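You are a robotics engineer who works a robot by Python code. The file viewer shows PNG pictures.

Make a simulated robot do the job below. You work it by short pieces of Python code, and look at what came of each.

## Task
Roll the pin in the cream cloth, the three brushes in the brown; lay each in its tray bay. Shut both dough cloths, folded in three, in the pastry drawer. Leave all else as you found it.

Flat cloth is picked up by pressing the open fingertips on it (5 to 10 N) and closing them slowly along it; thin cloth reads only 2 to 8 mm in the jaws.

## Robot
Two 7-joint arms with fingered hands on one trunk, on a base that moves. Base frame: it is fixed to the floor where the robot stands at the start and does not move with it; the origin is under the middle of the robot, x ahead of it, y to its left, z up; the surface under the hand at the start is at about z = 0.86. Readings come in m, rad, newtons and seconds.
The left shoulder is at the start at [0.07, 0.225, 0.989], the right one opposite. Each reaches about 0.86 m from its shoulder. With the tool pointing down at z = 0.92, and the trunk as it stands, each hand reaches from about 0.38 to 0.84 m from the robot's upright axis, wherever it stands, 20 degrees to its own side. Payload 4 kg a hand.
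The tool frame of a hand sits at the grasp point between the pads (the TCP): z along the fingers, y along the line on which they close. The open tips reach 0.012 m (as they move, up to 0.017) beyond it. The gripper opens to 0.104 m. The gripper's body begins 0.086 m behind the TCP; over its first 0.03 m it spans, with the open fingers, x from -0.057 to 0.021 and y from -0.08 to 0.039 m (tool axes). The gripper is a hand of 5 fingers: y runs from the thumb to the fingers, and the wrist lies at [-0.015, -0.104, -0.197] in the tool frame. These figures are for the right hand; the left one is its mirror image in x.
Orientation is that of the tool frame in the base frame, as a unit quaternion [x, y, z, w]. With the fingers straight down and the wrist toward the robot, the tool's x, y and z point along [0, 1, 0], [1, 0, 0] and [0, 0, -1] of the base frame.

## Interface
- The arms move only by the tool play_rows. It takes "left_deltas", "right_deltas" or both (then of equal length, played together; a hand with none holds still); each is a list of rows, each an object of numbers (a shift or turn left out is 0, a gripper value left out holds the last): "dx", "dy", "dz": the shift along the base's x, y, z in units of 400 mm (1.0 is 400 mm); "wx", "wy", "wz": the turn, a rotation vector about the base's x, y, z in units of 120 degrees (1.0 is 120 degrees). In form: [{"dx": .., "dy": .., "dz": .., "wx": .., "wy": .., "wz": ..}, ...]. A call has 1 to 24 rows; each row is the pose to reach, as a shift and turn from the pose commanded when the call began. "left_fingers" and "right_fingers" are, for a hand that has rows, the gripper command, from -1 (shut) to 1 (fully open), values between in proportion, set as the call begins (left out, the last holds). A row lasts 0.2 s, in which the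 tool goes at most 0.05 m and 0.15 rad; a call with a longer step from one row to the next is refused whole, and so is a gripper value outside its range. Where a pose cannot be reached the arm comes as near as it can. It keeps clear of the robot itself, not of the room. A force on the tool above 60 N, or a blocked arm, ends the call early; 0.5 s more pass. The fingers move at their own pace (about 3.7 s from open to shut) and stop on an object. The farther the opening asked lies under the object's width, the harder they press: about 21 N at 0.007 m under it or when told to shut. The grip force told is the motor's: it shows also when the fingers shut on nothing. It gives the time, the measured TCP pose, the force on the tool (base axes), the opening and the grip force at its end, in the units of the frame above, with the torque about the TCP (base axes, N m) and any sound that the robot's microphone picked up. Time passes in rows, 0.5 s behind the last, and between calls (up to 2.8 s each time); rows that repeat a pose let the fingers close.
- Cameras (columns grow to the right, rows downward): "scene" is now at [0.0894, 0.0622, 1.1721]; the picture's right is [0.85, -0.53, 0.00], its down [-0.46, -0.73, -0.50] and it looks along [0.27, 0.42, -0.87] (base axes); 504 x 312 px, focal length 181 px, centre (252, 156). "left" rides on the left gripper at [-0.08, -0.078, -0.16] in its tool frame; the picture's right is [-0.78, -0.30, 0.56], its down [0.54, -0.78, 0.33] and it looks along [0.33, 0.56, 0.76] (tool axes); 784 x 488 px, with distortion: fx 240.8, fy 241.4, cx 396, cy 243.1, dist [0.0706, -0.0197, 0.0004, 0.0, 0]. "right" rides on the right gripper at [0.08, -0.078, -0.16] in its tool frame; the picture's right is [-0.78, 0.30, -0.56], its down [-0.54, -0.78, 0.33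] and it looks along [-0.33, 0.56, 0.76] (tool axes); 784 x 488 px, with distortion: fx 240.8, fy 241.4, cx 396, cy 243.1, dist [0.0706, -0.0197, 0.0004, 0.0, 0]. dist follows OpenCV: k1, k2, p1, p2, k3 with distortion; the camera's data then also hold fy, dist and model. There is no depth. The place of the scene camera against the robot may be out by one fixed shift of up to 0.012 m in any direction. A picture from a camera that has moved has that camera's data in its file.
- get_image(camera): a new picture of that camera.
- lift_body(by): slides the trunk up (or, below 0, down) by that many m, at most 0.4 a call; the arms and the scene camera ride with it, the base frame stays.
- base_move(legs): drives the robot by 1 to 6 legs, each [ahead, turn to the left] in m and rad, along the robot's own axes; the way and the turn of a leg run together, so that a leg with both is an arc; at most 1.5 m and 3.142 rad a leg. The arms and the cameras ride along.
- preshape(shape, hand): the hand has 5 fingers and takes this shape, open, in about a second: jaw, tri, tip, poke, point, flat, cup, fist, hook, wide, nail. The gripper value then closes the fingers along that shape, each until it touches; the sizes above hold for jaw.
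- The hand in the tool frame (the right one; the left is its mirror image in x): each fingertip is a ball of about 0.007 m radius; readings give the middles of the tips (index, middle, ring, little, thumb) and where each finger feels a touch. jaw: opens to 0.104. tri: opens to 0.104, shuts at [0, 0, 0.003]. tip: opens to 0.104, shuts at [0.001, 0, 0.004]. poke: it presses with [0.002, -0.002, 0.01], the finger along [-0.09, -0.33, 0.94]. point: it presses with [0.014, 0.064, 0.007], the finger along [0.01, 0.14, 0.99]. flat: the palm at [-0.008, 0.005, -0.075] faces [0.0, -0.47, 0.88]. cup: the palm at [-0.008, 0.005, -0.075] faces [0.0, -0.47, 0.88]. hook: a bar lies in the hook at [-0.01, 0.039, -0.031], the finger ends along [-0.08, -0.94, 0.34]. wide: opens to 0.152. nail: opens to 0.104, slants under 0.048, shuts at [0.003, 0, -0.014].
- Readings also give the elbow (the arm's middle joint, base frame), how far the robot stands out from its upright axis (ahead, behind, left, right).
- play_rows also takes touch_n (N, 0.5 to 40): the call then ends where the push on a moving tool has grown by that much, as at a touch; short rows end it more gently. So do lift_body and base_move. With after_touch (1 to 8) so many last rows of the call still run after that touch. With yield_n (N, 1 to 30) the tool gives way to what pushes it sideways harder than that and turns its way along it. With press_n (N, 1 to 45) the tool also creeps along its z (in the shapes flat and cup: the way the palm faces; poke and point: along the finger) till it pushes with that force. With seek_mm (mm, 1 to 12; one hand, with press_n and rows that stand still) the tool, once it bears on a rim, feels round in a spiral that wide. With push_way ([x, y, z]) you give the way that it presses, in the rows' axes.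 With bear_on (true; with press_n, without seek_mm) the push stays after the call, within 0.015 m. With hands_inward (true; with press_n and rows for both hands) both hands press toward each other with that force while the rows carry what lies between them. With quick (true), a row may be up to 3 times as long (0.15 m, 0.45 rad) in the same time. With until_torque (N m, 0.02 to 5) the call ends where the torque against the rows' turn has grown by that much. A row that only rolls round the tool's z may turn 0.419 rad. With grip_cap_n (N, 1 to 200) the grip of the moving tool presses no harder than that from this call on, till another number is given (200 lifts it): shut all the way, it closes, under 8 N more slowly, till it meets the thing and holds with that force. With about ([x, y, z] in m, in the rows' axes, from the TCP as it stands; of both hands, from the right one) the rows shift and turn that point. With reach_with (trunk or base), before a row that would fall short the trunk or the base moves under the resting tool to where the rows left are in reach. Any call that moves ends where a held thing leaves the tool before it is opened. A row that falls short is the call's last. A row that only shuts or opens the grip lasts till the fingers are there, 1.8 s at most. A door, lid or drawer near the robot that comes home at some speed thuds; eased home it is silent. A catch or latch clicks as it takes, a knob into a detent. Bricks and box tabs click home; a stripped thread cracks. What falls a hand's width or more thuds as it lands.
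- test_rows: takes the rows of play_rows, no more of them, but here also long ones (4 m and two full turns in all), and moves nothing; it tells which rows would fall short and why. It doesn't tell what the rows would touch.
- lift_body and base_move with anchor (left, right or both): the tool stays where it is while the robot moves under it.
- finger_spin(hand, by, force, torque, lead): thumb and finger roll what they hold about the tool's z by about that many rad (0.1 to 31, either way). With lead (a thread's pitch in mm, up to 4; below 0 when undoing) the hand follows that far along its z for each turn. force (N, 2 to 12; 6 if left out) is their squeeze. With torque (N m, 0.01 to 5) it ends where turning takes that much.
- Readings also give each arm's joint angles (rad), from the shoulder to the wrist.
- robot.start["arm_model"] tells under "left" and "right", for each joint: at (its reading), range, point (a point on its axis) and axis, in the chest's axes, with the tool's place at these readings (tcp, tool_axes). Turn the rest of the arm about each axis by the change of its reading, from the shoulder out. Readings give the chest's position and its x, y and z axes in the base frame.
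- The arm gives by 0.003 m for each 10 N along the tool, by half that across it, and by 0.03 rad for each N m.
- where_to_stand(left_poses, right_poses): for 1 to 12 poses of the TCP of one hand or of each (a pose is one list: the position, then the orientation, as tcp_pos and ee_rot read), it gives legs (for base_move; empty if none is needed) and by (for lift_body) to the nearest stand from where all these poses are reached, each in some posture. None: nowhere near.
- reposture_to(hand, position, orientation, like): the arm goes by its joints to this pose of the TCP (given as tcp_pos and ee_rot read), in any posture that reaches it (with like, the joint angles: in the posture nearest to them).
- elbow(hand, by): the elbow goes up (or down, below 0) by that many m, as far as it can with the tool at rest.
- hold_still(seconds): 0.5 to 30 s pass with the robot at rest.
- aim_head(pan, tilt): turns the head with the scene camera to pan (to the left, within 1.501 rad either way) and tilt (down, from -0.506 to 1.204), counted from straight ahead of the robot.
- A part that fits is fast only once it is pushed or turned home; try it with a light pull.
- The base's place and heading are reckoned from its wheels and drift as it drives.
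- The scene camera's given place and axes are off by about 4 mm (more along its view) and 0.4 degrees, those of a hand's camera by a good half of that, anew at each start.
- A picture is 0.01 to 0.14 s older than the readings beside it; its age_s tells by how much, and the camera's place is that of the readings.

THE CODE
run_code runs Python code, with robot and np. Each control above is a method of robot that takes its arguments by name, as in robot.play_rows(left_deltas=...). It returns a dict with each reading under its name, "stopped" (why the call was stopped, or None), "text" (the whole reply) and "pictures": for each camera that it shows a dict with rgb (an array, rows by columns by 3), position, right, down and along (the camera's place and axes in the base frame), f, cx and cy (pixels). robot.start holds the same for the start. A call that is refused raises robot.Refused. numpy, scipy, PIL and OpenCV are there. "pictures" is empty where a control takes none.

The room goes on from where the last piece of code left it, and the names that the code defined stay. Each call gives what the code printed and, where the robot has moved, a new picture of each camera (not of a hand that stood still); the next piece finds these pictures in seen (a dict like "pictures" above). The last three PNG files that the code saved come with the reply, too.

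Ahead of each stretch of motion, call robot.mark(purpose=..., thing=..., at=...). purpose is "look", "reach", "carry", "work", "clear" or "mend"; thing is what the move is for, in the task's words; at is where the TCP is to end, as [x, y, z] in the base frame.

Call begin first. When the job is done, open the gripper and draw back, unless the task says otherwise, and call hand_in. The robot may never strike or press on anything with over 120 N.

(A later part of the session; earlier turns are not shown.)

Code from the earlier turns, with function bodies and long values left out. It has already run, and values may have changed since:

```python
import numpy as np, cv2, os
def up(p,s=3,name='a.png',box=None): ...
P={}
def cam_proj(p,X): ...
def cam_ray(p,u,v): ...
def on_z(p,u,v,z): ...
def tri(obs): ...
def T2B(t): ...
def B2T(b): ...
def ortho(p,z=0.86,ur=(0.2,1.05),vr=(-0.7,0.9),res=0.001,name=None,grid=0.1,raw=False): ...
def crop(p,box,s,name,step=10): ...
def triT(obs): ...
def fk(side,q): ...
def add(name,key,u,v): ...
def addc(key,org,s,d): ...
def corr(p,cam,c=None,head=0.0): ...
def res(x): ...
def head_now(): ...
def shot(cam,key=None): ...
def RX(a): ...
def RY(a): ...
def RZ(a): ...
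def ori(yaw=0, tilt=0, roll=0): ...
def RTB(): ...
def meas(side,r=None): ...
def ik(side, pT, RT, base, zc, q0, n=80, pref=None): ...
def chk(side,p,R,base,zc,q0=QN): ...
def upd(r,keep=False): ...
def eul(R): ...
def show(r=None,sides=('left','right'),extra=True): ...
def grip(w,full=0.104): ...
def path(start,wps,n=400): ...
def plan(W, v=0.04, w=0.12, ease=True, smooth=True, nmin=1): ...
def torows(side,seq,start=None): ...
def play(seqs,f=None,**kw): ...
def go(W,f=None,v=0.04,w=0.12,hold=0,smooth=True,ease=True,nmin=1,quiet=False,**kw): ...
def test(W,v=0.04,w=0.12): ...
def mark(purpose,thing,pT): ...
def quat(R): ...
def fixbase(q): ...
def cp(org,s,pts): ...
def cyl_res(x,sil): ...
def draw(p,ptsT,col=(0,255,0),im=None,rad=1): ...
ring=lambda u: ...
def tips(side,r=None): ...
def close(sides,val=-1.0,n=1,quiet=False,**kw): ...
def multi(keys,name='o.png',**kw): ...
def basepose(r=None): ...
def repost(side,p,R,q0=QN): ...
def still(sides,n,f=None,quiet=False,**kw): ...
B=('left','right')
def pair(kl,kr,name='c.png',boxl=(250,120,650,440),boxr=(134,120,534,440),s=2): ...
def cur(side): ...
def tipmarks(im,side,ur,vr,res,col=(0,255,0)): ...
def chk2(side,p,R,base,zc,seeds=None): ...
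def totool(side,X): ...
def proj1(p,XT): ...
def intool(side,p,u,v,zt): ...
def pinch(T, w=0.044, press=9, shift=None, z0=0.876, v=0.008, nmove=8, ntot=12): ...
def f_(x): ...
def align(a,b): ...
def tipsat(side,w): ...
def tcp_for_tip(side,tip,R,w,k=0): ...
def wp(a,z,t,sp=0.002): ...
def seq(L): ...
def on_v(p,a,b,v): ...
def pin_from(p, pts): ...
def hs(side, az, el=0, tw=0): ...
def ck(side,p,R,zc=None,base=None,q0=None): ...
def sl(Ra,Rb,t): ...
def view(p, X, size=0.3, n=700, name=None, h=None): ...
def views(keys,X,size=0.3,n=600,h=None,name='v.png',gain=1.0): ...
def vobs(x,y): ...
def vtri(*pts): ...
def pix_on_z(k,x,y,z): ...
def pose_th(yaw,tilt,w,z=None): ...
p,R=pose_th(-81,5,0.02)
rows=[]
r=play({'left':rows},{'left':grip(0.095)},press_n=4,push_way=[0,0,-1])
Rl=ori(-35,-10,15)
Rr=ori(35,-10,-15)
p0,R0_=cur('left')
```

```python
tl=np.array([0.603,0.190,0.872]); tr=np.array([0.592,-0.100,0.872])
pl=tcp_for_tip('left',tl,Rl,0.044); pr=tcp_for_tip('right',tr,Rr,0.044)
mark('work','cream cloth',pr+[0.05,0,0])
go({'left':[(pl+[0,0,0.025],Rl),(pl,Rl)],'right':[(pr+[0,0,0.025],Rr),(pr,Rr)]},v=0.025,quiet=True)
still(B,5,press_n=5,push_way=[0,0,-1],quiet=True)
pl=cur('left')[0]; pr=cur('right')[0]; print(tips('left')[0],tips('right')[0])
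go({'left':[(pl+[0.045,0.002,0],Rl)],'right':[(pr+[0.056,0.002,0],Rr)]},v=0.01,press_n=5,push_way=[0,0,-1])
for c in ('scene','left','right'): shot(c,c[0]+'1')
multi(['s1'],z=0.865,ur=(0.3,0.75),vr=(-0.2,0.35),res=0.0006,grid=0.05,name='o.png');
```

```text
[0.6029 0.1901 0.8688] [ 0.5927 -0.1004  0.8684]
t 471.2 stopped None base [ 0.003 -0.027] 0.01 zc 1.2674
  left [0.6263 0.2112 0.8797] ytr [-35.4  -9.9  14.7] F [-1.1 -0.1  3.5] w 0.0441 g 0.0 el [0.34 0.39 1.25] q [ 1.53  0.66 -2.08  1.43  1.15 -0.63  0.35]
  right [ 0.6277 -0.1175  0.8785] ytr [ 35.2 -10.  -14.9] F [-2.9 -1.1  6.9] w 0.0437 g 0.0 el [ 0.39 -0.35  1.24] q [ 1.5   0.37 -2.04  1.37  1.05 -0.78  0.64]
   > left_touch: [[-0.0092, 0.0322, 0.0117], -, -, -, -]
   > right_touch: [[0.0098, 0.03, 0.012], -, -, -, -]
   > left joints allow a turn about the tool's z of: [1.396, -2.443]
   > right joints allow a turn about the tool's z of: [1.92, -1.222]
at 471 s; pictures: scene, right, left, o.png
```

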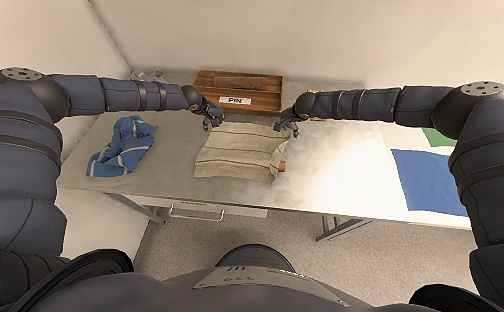

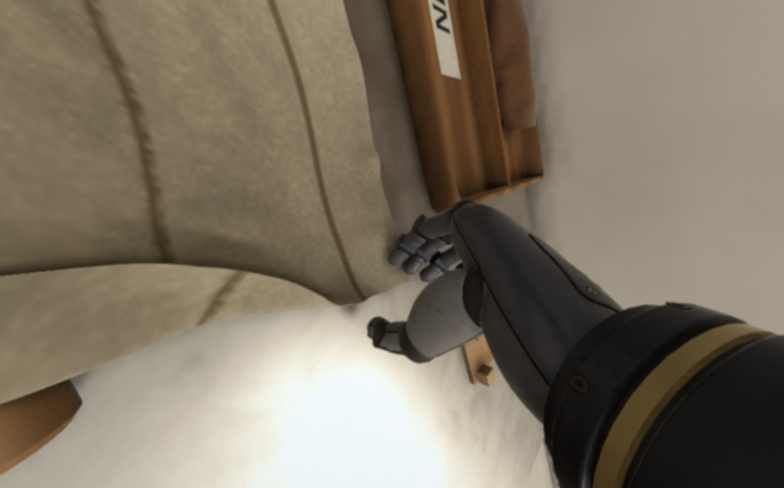

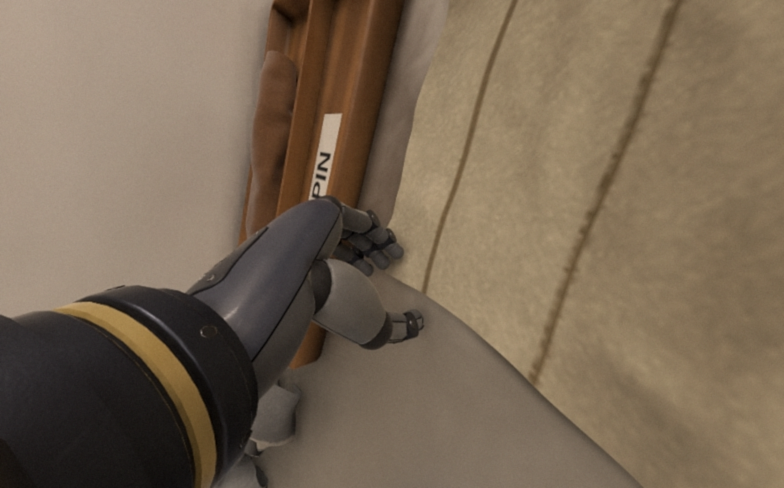

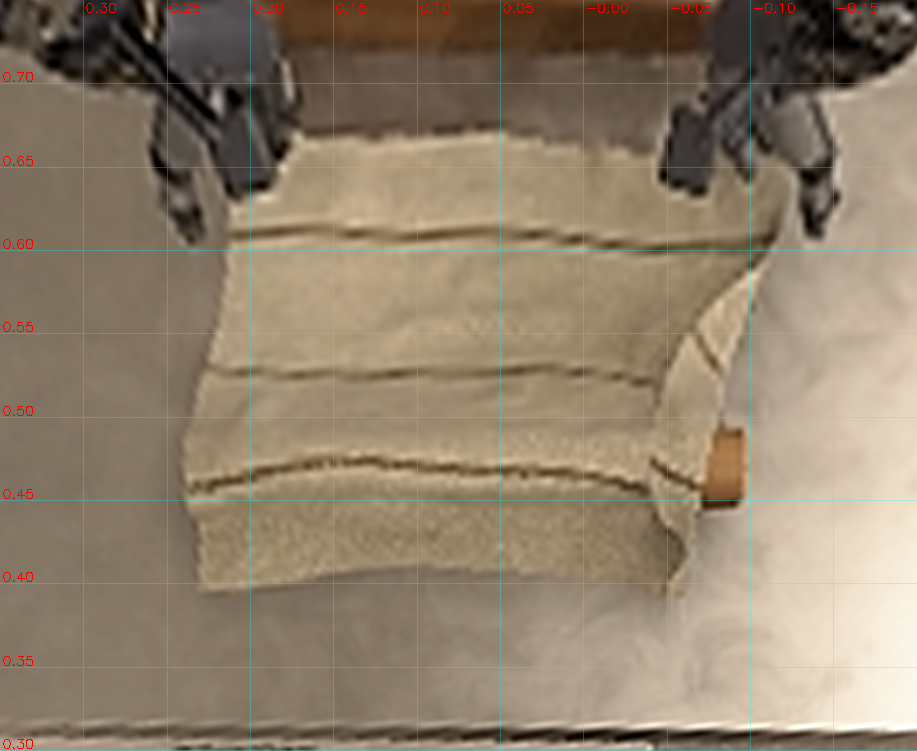

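```python
pl=cur('left')[0]; pr=cur('right')[0]
go({'left':[(pl+[0.021,0.0,0],Rl)],'right':[(pr+[0.021,0.0,0],Rr)]},v=0.01,press_n=5,push_way=[0,0,-1],quiet=True)
pl=cur('left')[0]; pr=cur('right')[0]
tl=np.array([0.462,0.17,0.925]); tr=np.array([0.462,-0.048,0.93])
ql=tcp_for_tip('left',tl,Rl,0.044); qr=tcp_for_tip('right',tr,Rr,0.044)
mark('mend','cream cloth',qr)
go({'left':[(pl+[0,0,0.03],Rl),((pl+ql)/2+[0,0,0.06],Rl),(ql+[0,0,0.012],Rl)],'right':[(pr+[0,0,0.03],Rr),((pr+qr)/2+[0,0,0.06],Rr),(qr+[0,0,0.012],Rr)]},v=0.035)
for c in ('scene','left','right'): shot(c,c[0]+'1')
multi(['s1'],z=0.895,ur=(0.3,0.75),vr=(-0.2,0.35),res=0.0006,grid=0.05,name='o.png');
views(['s1','r1'],[0.46,-0.06,0.90],size=0.2,n=600,name='v.png',gain=1.2);
```

```text
t 475.0 stopped None base [ 0.003 -0.027] 0.01 zc 1.268
  left [0.4429 0.1911 0.9429] ytr [-34.6 -10.3  15.1] F [ 1.  -0.7  0.8] w 0.0437 g 0.1 el [0.27 0.47 1.28] q [ 1.67  0.98 -2.12  2.25  0.75 -1.01  0.85]
  right [ 0.4434 -0.0682  0.9488] ytr [ 34.7 -10.2 -15.1] F [-0.2 -1.5 -0.4] w 0.0441 g 0.0 el [ 0.39 -0.36  1.28] q [ 1.63  0.41 -2.01  2.1   0.84 -1.23  1.21]
   > left joints allow a turn about the tool's z of: [3.665, -2.094]
   > right joints allow a turn about the tool's z of: [2.094, -3.84]
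at 475 s; pictures: scene, right, left, o.png, v.png
```

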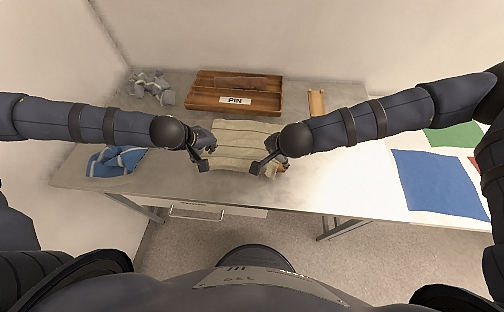

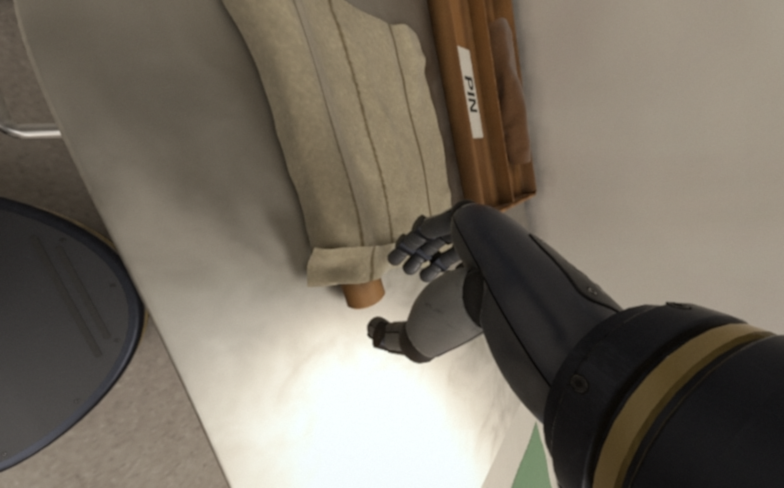

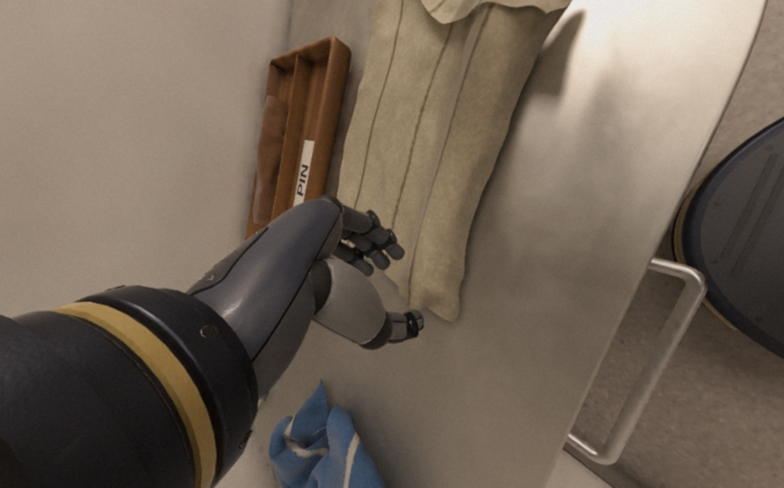

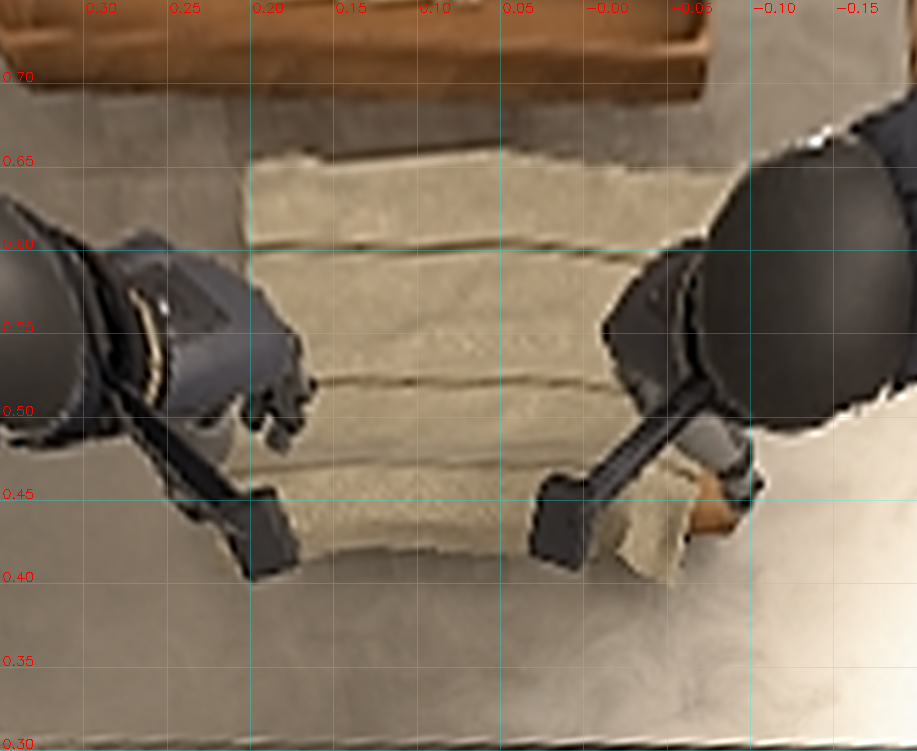

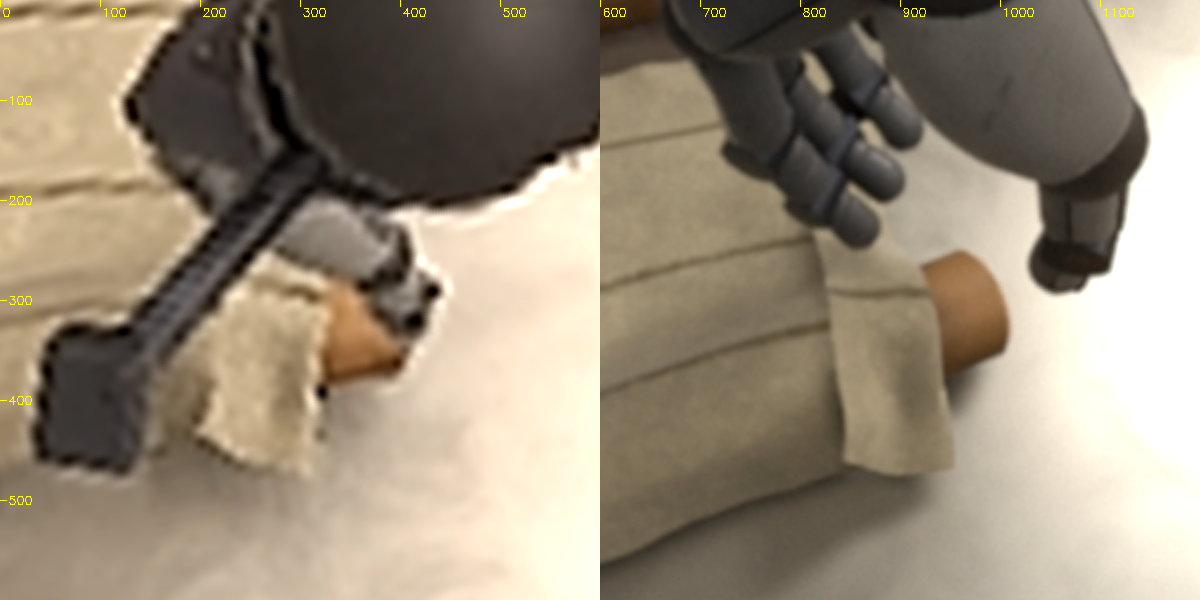

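```python
print('A',vtri((195,430),(845,463)))
print('fold end',vtri((305,475),(953,468)))
print('stripe lip',vtri((258,283),(830,291)))
print('stripe fold',vtri((325,298),(930,294)))
print('pin rear end',vtri((400,372),(1003,348)))
crop(P['l1'],(380,0,620,120),5,'c.png',step=20); crop(P['r1'],(260,190,440,330),5,'c2.png',step=20);
```

```text
A (array([ 0.4053, -0.0185,  0.9228]), array([0.1, 0.4]))
fold end (array([ 0.4076, -0.0537,  0.8762]), array([0.2, 0.6]))
stripe lip (array([ 0.4839, -0.0465,  0.8804]), array([1. , 3.4]))
stripe fold (array([ 0.4546, -0.068 ,  0.9062]), array([0.2, 0.9]))
pin rear end (array([ 0.4402, -0.0915,  0.8763]), array([0., 0.]))
at 475 s; pictures: c.png, c2.png
```

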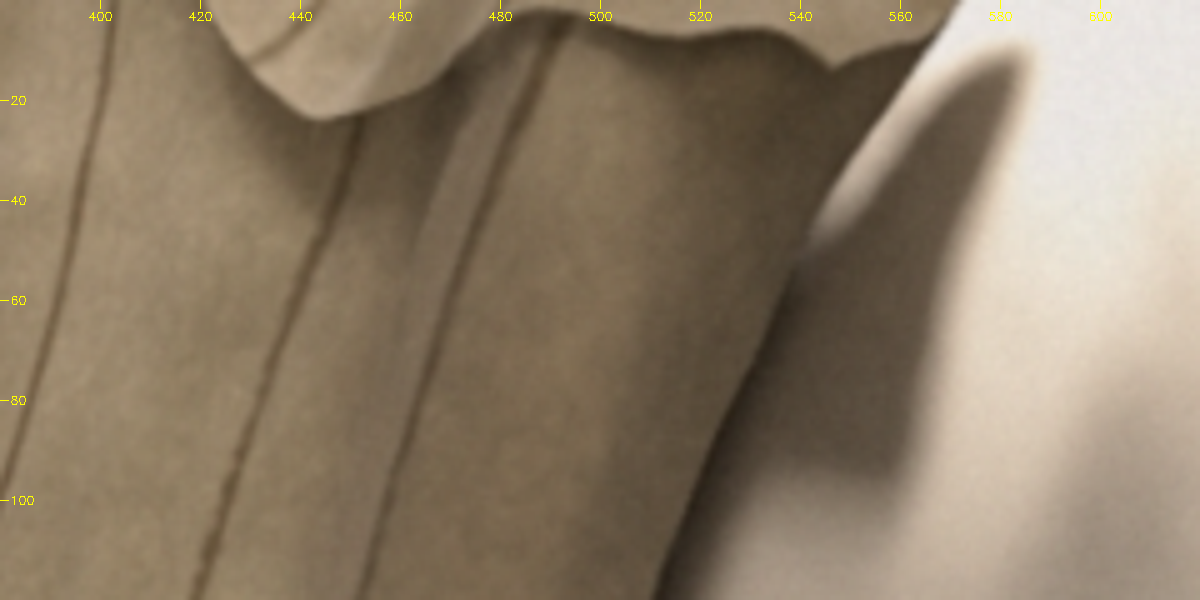

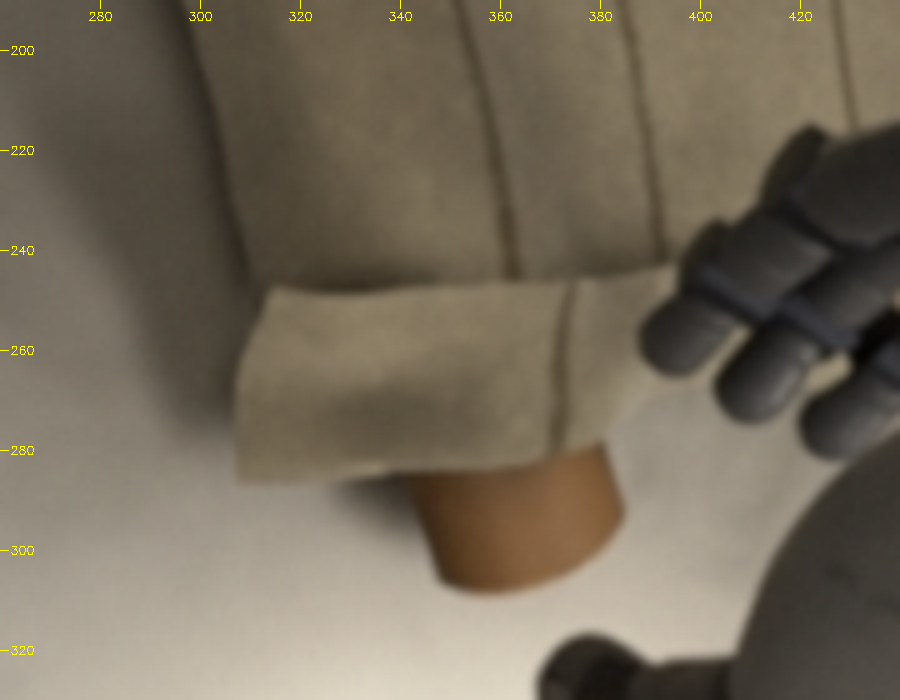

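```python
for ro in (18,-18):
    R=ori(90,-8,ro); p=tcp_for_tip('right',[0.461,-0.005,0.9135],R,0.09); print(ro,(tipsat('right',0.09)@R.T+p).round(3).tolist())
Rk=ori(90,-8,18)
if (tipsat('right',0.09)@Rk.T)[2,2]>(tipsat('right',0.09)@Rk.T)[0,2]: Rk=ori(90,-8,-18)
pk=tcp_for_tip('right',[0.461,0.0,0.9135],Rk,0.09); ck('right',pk,Rk); ck('right',pk+[0,-0.11,0],Rk)
ql=tcp_for_tip('left',[0.461,0.17,0.914],Rl,0.044)
W={'left':[(ql+[0,0,0.012],Rl),(ql,Rl)],'right':[(pk+[0,0,0.04],Rk),(pk+[0,0,0.02],Rk)]}
test(W);
```

```text
18 [[0.461, -0.005, 0.914], [0.477, -0.006, 0.907], [0.494, -0.005, 0.906], [0.514, -0.006, 0.919], [0.467, -0.109, 0.927]]
-18 [[0.461, -0.005, 0.914], [0.477, -0.004, 0.918], [0.492, -0.002, 0.927], [0.501, -0.001, 0.949], [0.466, -0.109, 0.931]]
right [ 0.468 -0.051  0.922] q [ 1.07  0.44 -1.27  1.44  1.64 -1.32 -0.56] err 0.0 0.0 el [ 0.35 -0.37  1.12] m 0.69
right [ 0.468 -0.161  0.922] q [ 1.04  0.69 -1.24  1.52  1.74 -1.36 -0.74] err 0.0 0.0 el [ 0.31 -0.44  1.14] m 0.65
TEST 11 every row is in reach
left fingertips at the last pose, as now bent (base frame): [[0.381, 0.31, 0.914], [0.387, 0.326, 0.918], [0.393, 0.339, 0.925], [0.4, 0.349, 0.941], [0.327, 0.331, 0.927]]
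right fingertips at the last pose, as now bent (base frame): [[0.443, 0.128, 0.936], [0.459, 0.132, 0.931], [0.474, 0.138, 0.93], [0.49, 0.147, 0.936], [0.468, 0.074, 0.943]]
at 475 s; pictures: scene
```

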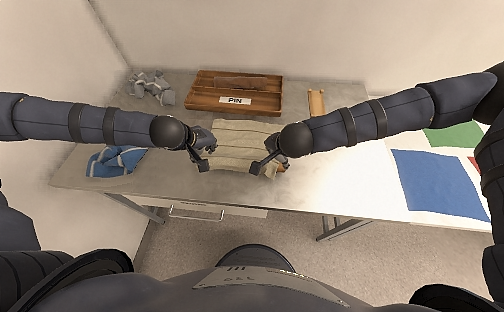

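```python
Rk=ori(85,-8,-20)
pk=tcp_for_tip('right',[0.428,0.005,0.902],Rk,0.09); print((tipsat('right',0.09)@Rk.T+pk).round(3).tolist())
ck('right',pk,Rk); ck('right',pk+[0,-0.12,0],Rk)
W={'left':[(ql+[0,0,0.012],Rl),(ql,Rl)],'right':[(pk+[0,0,0.045],Rk),(pk+[0,0,0.03],Rk)]}
mark('mend','cream cloth',pk+[0,-0.12,0])
go(W,f={'right':grip(0.09)},v=0.025,quiet=True)
r=still(('left',),6,press_n=5,push_way=[0,0,-1]); print(tips('left')[0])
go({'right':[(pk,Rk)]},v=0.015); print(tips('right').round(4))
for c in ('scene','left','right'): shot(c,c[0]+'1')
```

```text
[[0.428, 0.005, 0.902], [0.444, 0.004, 0.907], [0.459, 0.005, 0.916], [0.467, 0.005, 0.938], [0.424, -0.099, 0.92]]
right [ 0.428 -0.046  0.914] q [ 1.05  0.62 -1.52  2.09  0.77 -1.04 -0.06] err 0.0 0.0 el [ 0.32 -0.42  1.13] m 0.42
right [ 0.428 -0.166  0.914] q [ 1.    1.   -1.46  2.19  0.94 -0.87 -0.35] err 0.0 0.0 el [ 0.24 -0.52  1.17] m 0.33
t 478.9 stopped None base [ 0.003 -0.027] 0.01 zc 1.268
  left [0.441  0.1898 0.9205] ytr [-35.  -10.3  15.1] F [1.4 0.7 3.3] w 0.0437 g 0.0 el [0.27 0.46 1.26] q [ 1.6   0.97 -2.13  2.22  0.67 -0.99  0.87]
   > left_mean force: [0.99, 0.69, 1.82]
   > left_touch: [[-0.0096, 0.0297, 0.0113], -, -, -, -]
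   > right_mean force: [-0.74, -1.71, 0.27]
   > left joints allow a turn about the tool's z of: [3.84, -2.094]
[0.4595 0.1706 0.9094]
t 480.2 stopped None base [ 0.003 -0.027] 0.01 zc 1.2678
  right [ 0.4273 -0.0462  0.9138] ytr [ 85.   -8.1 -19.7] F [-0.9 -1.8  2.1] w 0.092 g 0.1 el [ 0.38 -0.38  1.28] q [ 1.66  0.47 -2.2   2.1   0.68 -0.66  0.51]
   > left_touch: [[-0.0102, 0.0308, 0.0118], -, -, -, -]
   > right joints allow a turn about the tool's z of: [2.269, -0.349]
[[ 0.4279  0.0049  0.9007]
 [ 0.4441  0.004   0.9058]
 [ 0.4571  0.0058  0.9159]
 [ 0.4664  0.008   0.9367]
 [ 0.4238 -0.099   0.9185]]
at 480 s; pictures: scene, right, left
```

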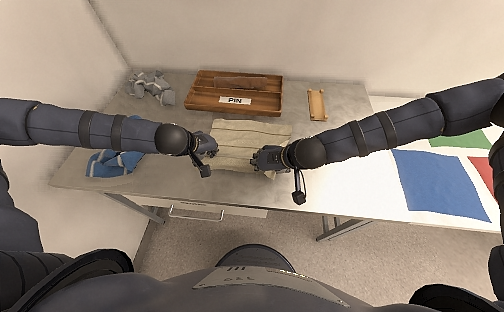

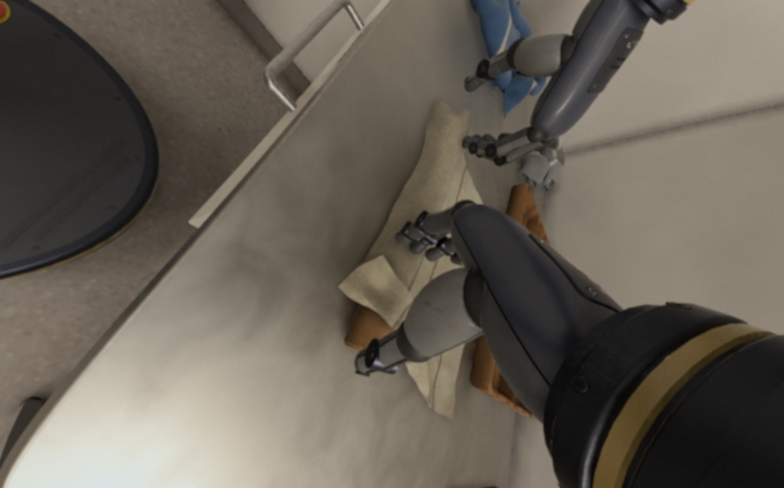

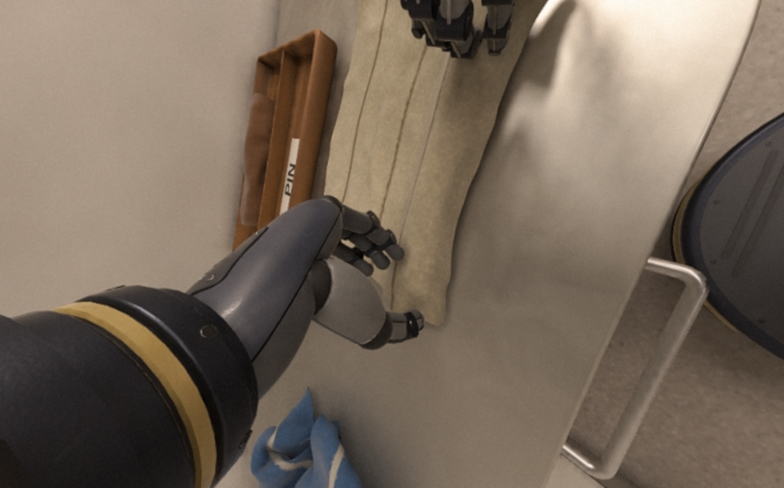

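```python
go({'right':[(pk+[0,-0.085,0],Rk),(pk+[0.012,-0.125,-0.006],Rk)]},v=0.012)
for c in ('scene','left','right'): shot(c,c[0]+'1')
views(['s1','r1'],[0.46,-0.07,0.89],size=0.25,n=600,name='v.png',gain=1.2);
```

```text
t 483.0 stopped None base [ 0.003 -0.027] 0.01 zc 1.268
  right [ 0.4407 -0.1712  0.9088] ytr [ 85.   -7.9 -20.2] F [-0.7 -1.4  0.4] w 0.0917 g 0.0 el [ 0.3  -0.5   1.27] q [ 1.64  0.9  -2.22  2.15  0.84 -0.52  0.  ]
   > left_touch: [[-0.0102, 0.0305, 0.012], -, -, -, -]
   > right joints allow a turn about the tool's z of: [2.967, -0.349]
at 483 s; pictures: scene, right, v.png
```

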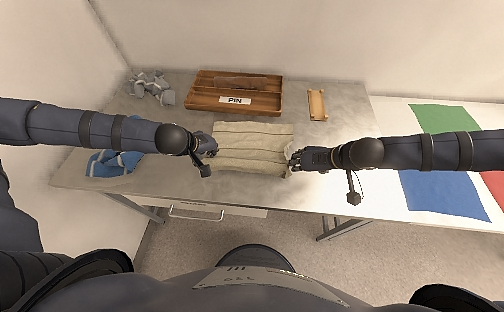

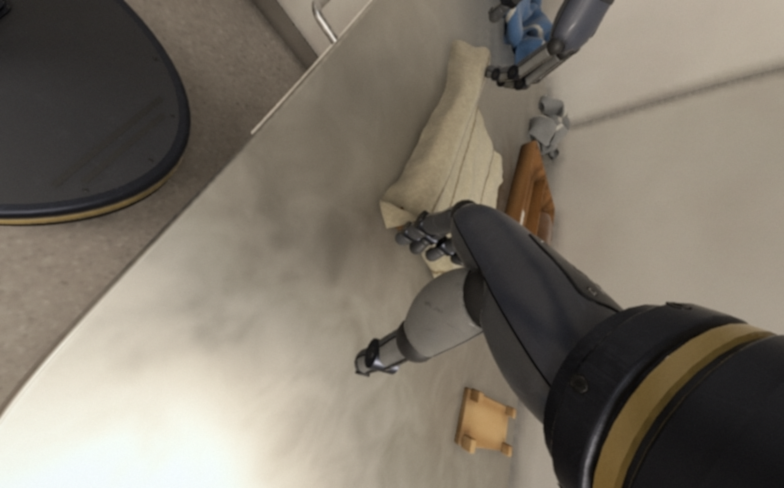

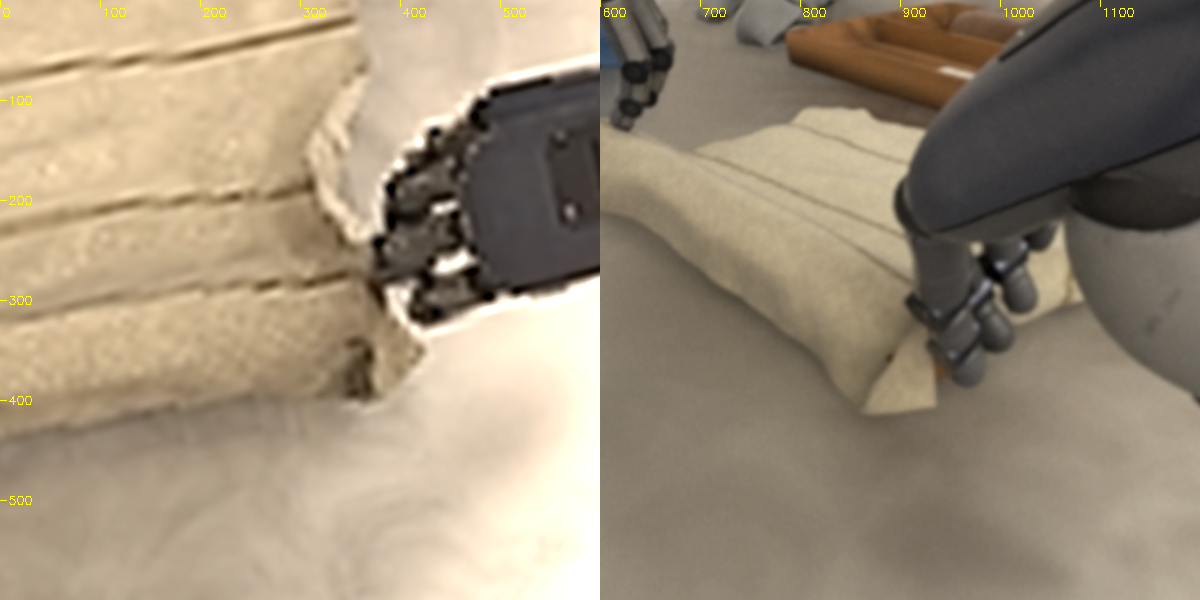

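```python
mark('reach','pin',[0.46,-0.05,0.876])
pl,_=cur('left'); pr,_=cur('right'); Rg=ori(0,0)
go({'left':[(pl+[0,0,0.03],Rl),([0.50,0.22,0.985],ori(-12,0))],'right':[(pr+[0,0,0.04],Rk),([0.50,-0.11,0.985],ori(12,0))]},f={s:grip(0.08) for s in B},v=0.03)
for c in ('scene','left','right'): shot(c,c[0]+'1')
multi(['s1'],z=0.88,ur=(0.3,0.75),vr=(-0.2,0.35),res=0.0006,grid=0.05,name='o.png');
```

```text
t 486.3 stopped None base [ 0.003 -0.027] 0.01 zc 1.2674
  left [0.4997 0.2198 0.9843] ytr [-12.   -0.3  -0.2] F [ 0.5 -1.  -1.3] w 0.0807 g 0.1 el [0.23 0.49 1.28] q [ 1.68  1.14 -2.    2.14  0.85 -0.88  1.08]
  right [ 0.5006 -0.1098  0.9843] ytr [12.1 -0.1 -0.1] F [ 0.1  0.2 -0.3] w 0.0788 g 0.1 el [ 0.34 -0.45  1.24] q [ 1.47  0.7  -1.75  2.11  0.73 -1.23  1.4 ]
   > left joints allow a turn about the tool's z of: [3.665, -2.094]
   > right joints allow a turn about the tool's z of: [1.92, -3.84]
at 486 s; pictures: scene, right, left, o.png
```

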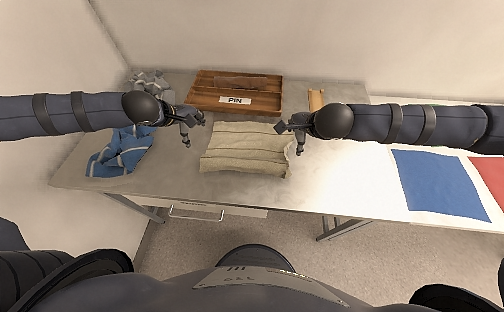

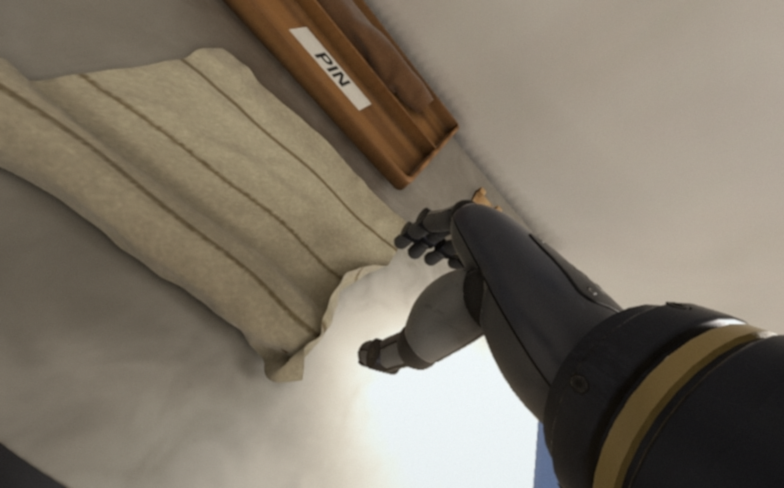

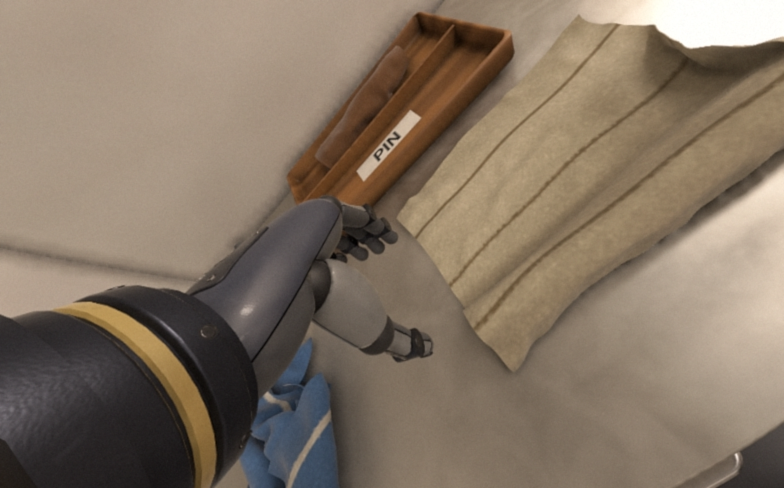

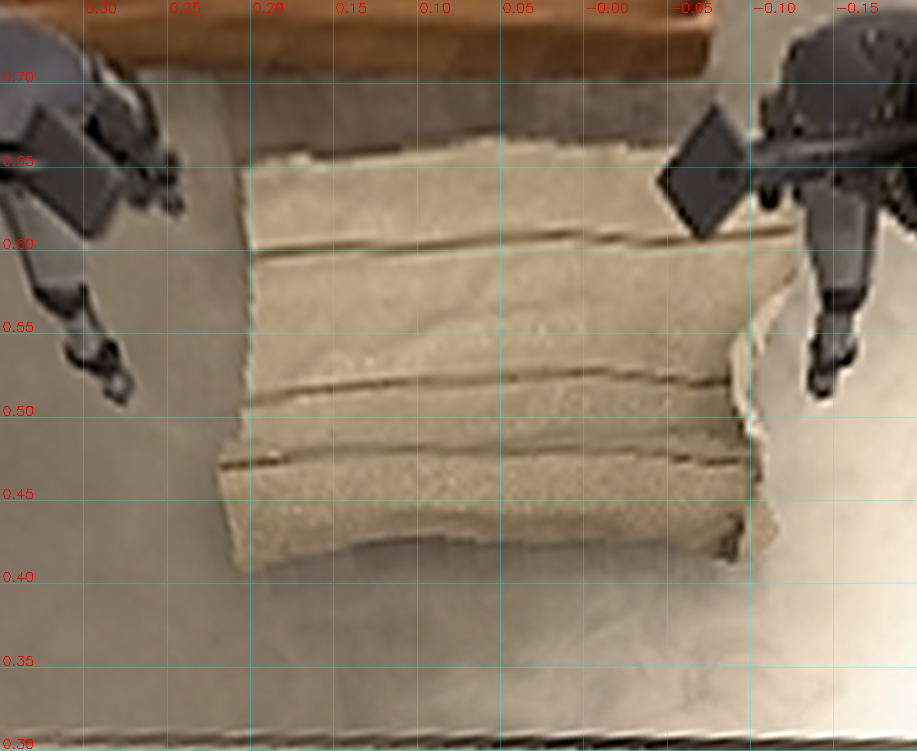

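```python
views(['s1','l1','r1'],[0.46,0.06,0.89],size=0.4,h=0.25,n=520,name='v.png',gain=1.2);
vl,vr=0.172,-0.052
def two(u,z,tl=0): return {'left':([u,vl,z],ori(0,tl)),'right':([u,vr,z],ori(0,tl))}
Wd=seq([two(0.461,0.93),two(0.461,0.877)])
Wl=seq([two(0.461,0.92),two(0.43,1.04),two(0.41,1.11),two(0.435,1.085),two(0.52,1.0),two(0.60,0.915),two(0.625,0.885),two(0.632,0.879)])
test({s:Wd[s]+Wl[s] for s in B});
```

```text
TEST 19 every row is in reach
left fingertips at the last pose, as now bent (base frame): [[0.589, 0.377, 0.875], [0.584, 0.393, 0.875], [0.579, 0.409, 0.879], [0.572, 0.422, 0.893], [0.497, 0.352, 0.876]]
right fingertips at the last pose, as now bent (base frame): [[0.657, 0.177, 0.875], [0.662, 0.161, 0.875], [0.668, 0.146, 0.879], [0.674, 0.131, 0.894], [0.569, 0.14, 0.876]]
at 486 s; pictures: scene, v.png
```

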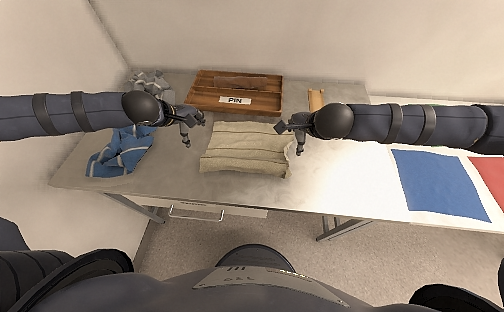

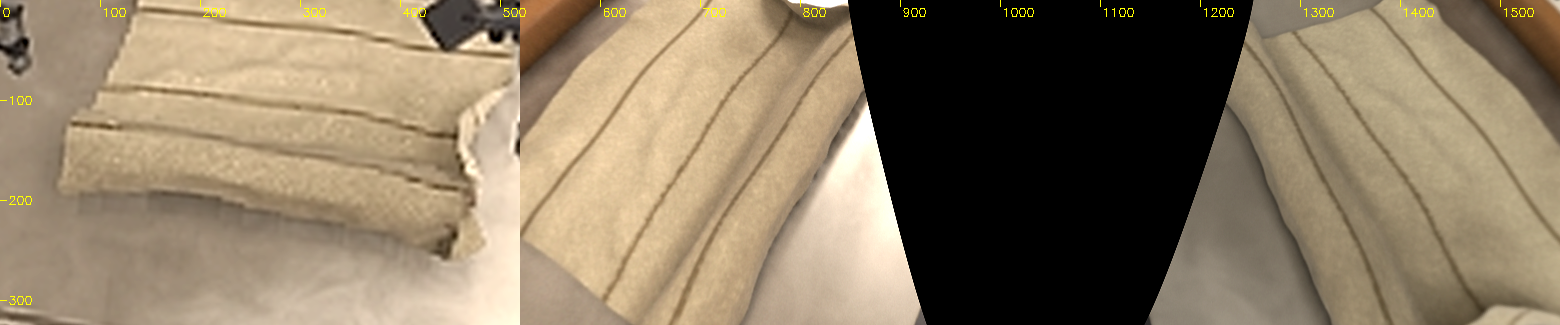

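```python
mark('reach','pin',[0.461,vr,0.877])
go(Wd,f={s:grip(0.072) for s in B},v=0.02,quiet=True)
close(B,n=2)
for s in B: print(tips(s).round(4).tolist())
for c in ('scene','left','right'): shot(c,c[0]+'1')
```

```text
t 492.4 stopped None base [ 0.003 -0.027] 0.01 zc 1.2686
  left [0.4609 0.1727 0.8761] ytr [-0.4  0.2 -0.1] F [1.4 1.5 0.2] w 0.0254 g 21.6 el [0.28 0.46 1.21] q [ 1.34  0.93 -2.01  2.14  0.35 -1.09  1.67]
  right [ 0.4607 -0.0527  0.8766] ytr [ 0.1 -0.   0. ] F [ 0.6 -2.5  0.3] w 0.0183 g 21.7 el [ 0.37 -0.37  1.16] q [ 1.22  0.43 -1.85  1.98  0.44 -1.44  1.79]
   > left_mean force: [2.13, 0.34, 0.74]
   > left_touch: [[-0.0075, 0.0108, 0.0015], [0.0112, 0.0101, 0.002], -, -, [-0.0008, -0.0279, -0.0018]]
   > right_mean force: [0.19, 0.21, 0.38]
   > right_touch: [[0.0121, 0.0035, 0.0019], [-0.0099, 0.003, 0.0025], -, -, [0.0022, -0.0388, -0.0037]]
   > left joints allow a turn about the tool's z of: [0.873, -1.745]
   > right joints allow a turn about the tool's z of: [1.571, -1.222]
[[0.477, 0.1645, 0.872], [0.4763, 0.1839, 0.8713], [0.4798, 0.2004, 0.8755], [0.4715, 0.2144, 0.8885], [0.4281, 0.1737, 0.873]]
[[0.469, -0.0412, 0.872], [0.4691, -0.0622, 0.8709], [0.4699, -0.0808, 0.8756], [0.4695, -0.0955, 0.8885], [0.4178, -0.0504, 0.874]]
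at 493 s; pictures: scene, right, left
```

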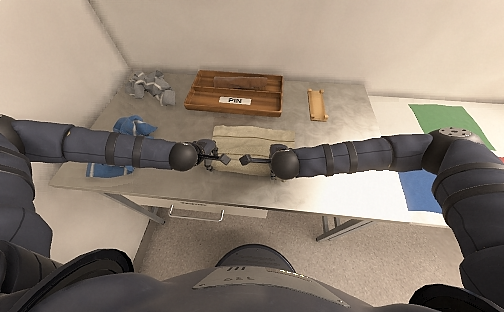

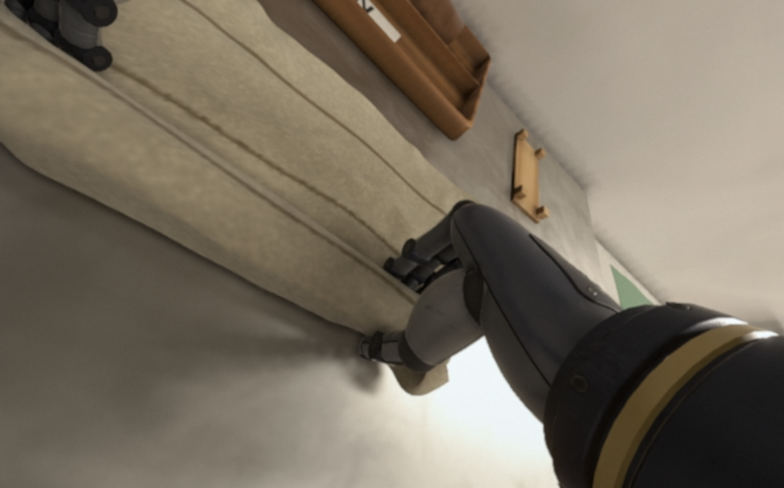

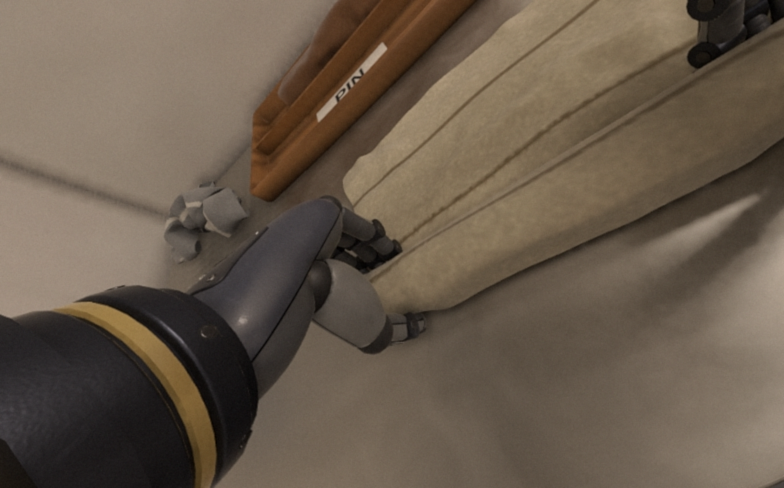

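```python
def two(u,z,tl=0,a=2.3):
    c=np.array([u,0.06,z]); Rz=RZ(a)
    return {'left':(c+Rz@np.array([0,vl-0.06,0]),Rz@ori(0,tl)),'right':(c+Rz@np.array([0,vr-0.06,0]),Rz@ori(0,tl))}
mark('work','pin',[0.42,vr,1.11])
go(seq([two(0.461,0.92,a=0.5),two(0.44,1.04),two(0.42,1.115)]),v=0.03,hold=2)
for s in B: print(tips(s).round(4).tolist())
for c in ('scene','left','right'): shot(c,c[0]+'1')
views(['s1','l1','r1'],[0.42,0.06,1.02],size=0.42,h=0.36,n=520,name='v.png',gain=1.2);
```

```text
t 495.9 stopped None base [ 0.003 -0.027] 0.01 zc 1.268
  left [0.4157 0.1712 1.1158] ytr [ 2.3 -0.3 -0. ] F [ 1.3 -2.4 -1.6] w 0.0218 g 21.3 el [0.24 0.48 1.32] q [ 1.9   1.08 -1.72  2.5   1.14 -1.46  1.48]
  right [ 0.4241 -0.0509  1.1151] ytr [2.3 0.1 0.1] F [ 0.5 -1.4 -2.5] w 0.0105 g 20.5 el [ 0.38 -0.37  1.29] q [ 1.63  0.45 -1.46  2.28  1.06 -1.76  1.72]
   > left_mean force: [1.19, -2.27, -0.29]
   > left_touch: [[-0.0055, 0.0107, 0.0014], [0.0111, 0.0108, 0.0017], -, -, [-0.003, -0.027, -0.002]]
   > right_mean force: [0.7, -2.17, -1.97]
   > right_touch: [[0.0091, 0.0027, 0.0019], [-0.006, 0.0007, 0.0043], -, -, [-0.003, -0.0387, -0.0043]]
   > left joints allow a turn about the tool's z of: [4.363, -1.571]
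   > right joints allow a turn about the tool's z of: [1.92, -4.363]
[[0.4321, 0.1655, 1.1106], [0.4312, 0.183, 1.1103], [0.4338, 0.2003, 1.1145], [0.4226, 0.2132, 1.1278], [0.3848, 0.167, 1.1139]]
[[0.4318, -0.0421, 1.1096], [0.4313, -0.057, 1.1085], [0.4326, -0.0786, 1.1146], [0.4326, -0.0935, 1.1283], [0.3799, -0.0561, 1.1121]]
at 496 s; pictures: scene, right, left, v.png
```

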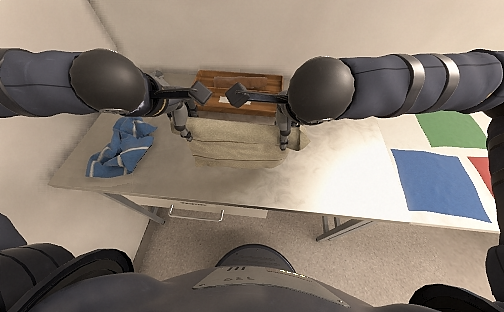

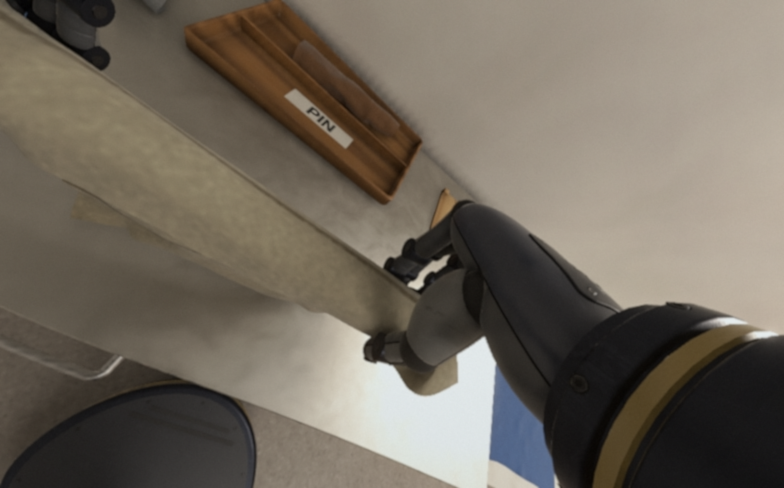

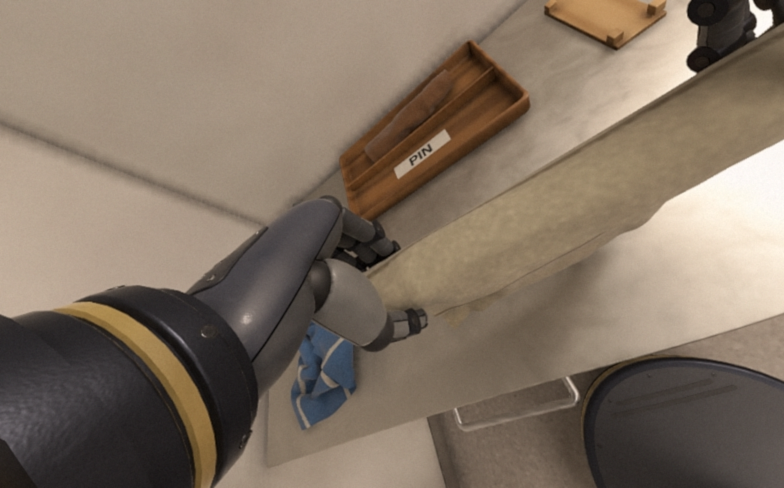

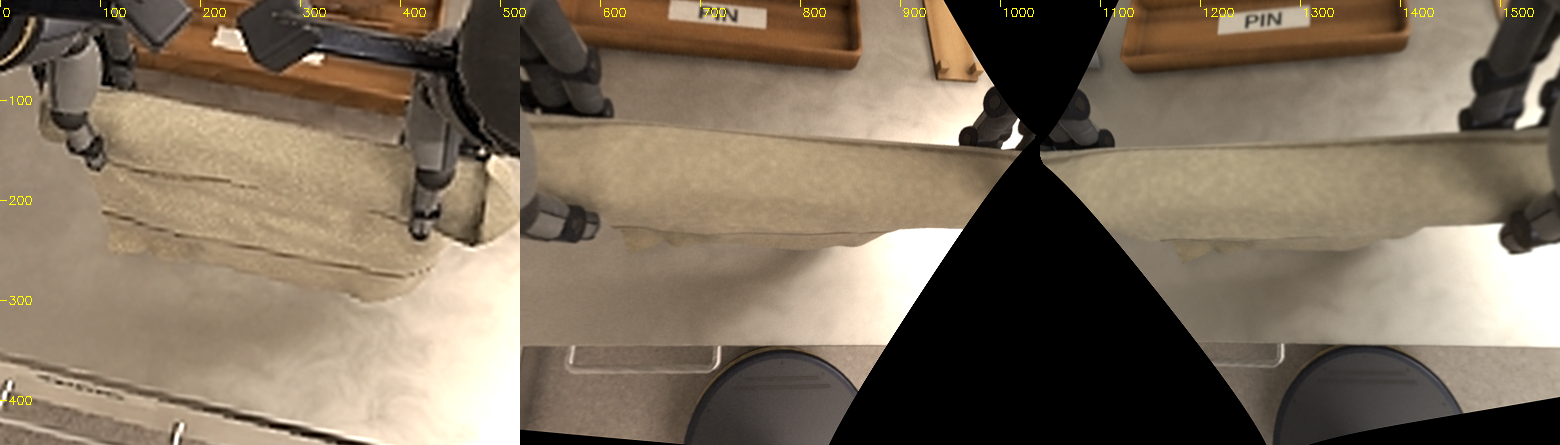

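```python
mark('work','pin',[0.625,vr,0.878])
go(seq([two(0.415,1.08),two(0.435,1.05),two(0.52,0.965),two(0.592,0.893),two(0.615,0.881),two(0.628,0.878)]),v=0.022,hold=1)
for s in B: print(tips(s).round(4).tolist())
for c in ('scene','left','right'): shot(c,c[0]+'1')
multi(['s1'],z=0.865,ur=(0.3,0.75),vr=(-0.2,0.35),res=0.0006,grid=0.05,name='o.png');
views(['s1','l1','r1'],[0.59,0.06,0.88],size=0.42,h=0.3,n=520,name='v.png',gain=1.2);
```

```text
t 497.4 stopped None base [ 0.003 -0.027] 0.01 zc 1.268
  left [0.4145 0.1708 1.0941] ytr [ 2.3 -0.4  0.2] F [ 1.1 -3.  -2.9] w 0.0211 g 21.2 el [0.24 0.48 1.31] q [ 1.84  1.08 -1.75  2.51  1.05 -1.44  1.51]
  right [ 0.4205 -0.0512  1.0849] ytr [2.2 0.3 0.2] F [-1.4  2.1 -0.4] w 0.0121 g 21.6 el [ 0.38 -0.37  1.27] q [ 1.57  0.45 -1.52  2.3   0.97 -1.75  1.76]
   > left_touch: [[-0.0065, 0.0119, 0.0005], [0.0115, 0.0108, 0.0013], -, -, [-0.0031, -0.0261, -0.0049]]
   > left hand out of reach, approached as far as the arm can: row 2 (row 2: joint 4 at its end (1 is at the shoulder); short by 0.011 m and 0.0 rad)
   > right_touch: [[0.0099, 0.0026, 0.0009], [-0.0062, 0.0011, 0.0044], -, -, [-0.0014, -0.039, -0.0047]]
   > left joints allow a turn about the tool's z of: [4.363, -1.92]
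   > right joints allow a turn about the tool's z of: [1.92, -4.538]
[[0.4309, 0.1651, 1.0889], [0.43, 0.1825, 1.0886], [0.4294, 0.1996, 1.0945], [0.4214, 0.2128, 1.1063], [0.3862, 0.1662, 1.0915]]
[[0.4282, -0.0424, 1.0795], [0.4277, -0.0573, 1.0783], [0.429, -0.0789, 1.0843], [0.4285, -0.0928, 1.098], [0.3766, -0.0546, 1.0814]]
at 498 s; pictures: scene, right, left, o.png, v.png
```

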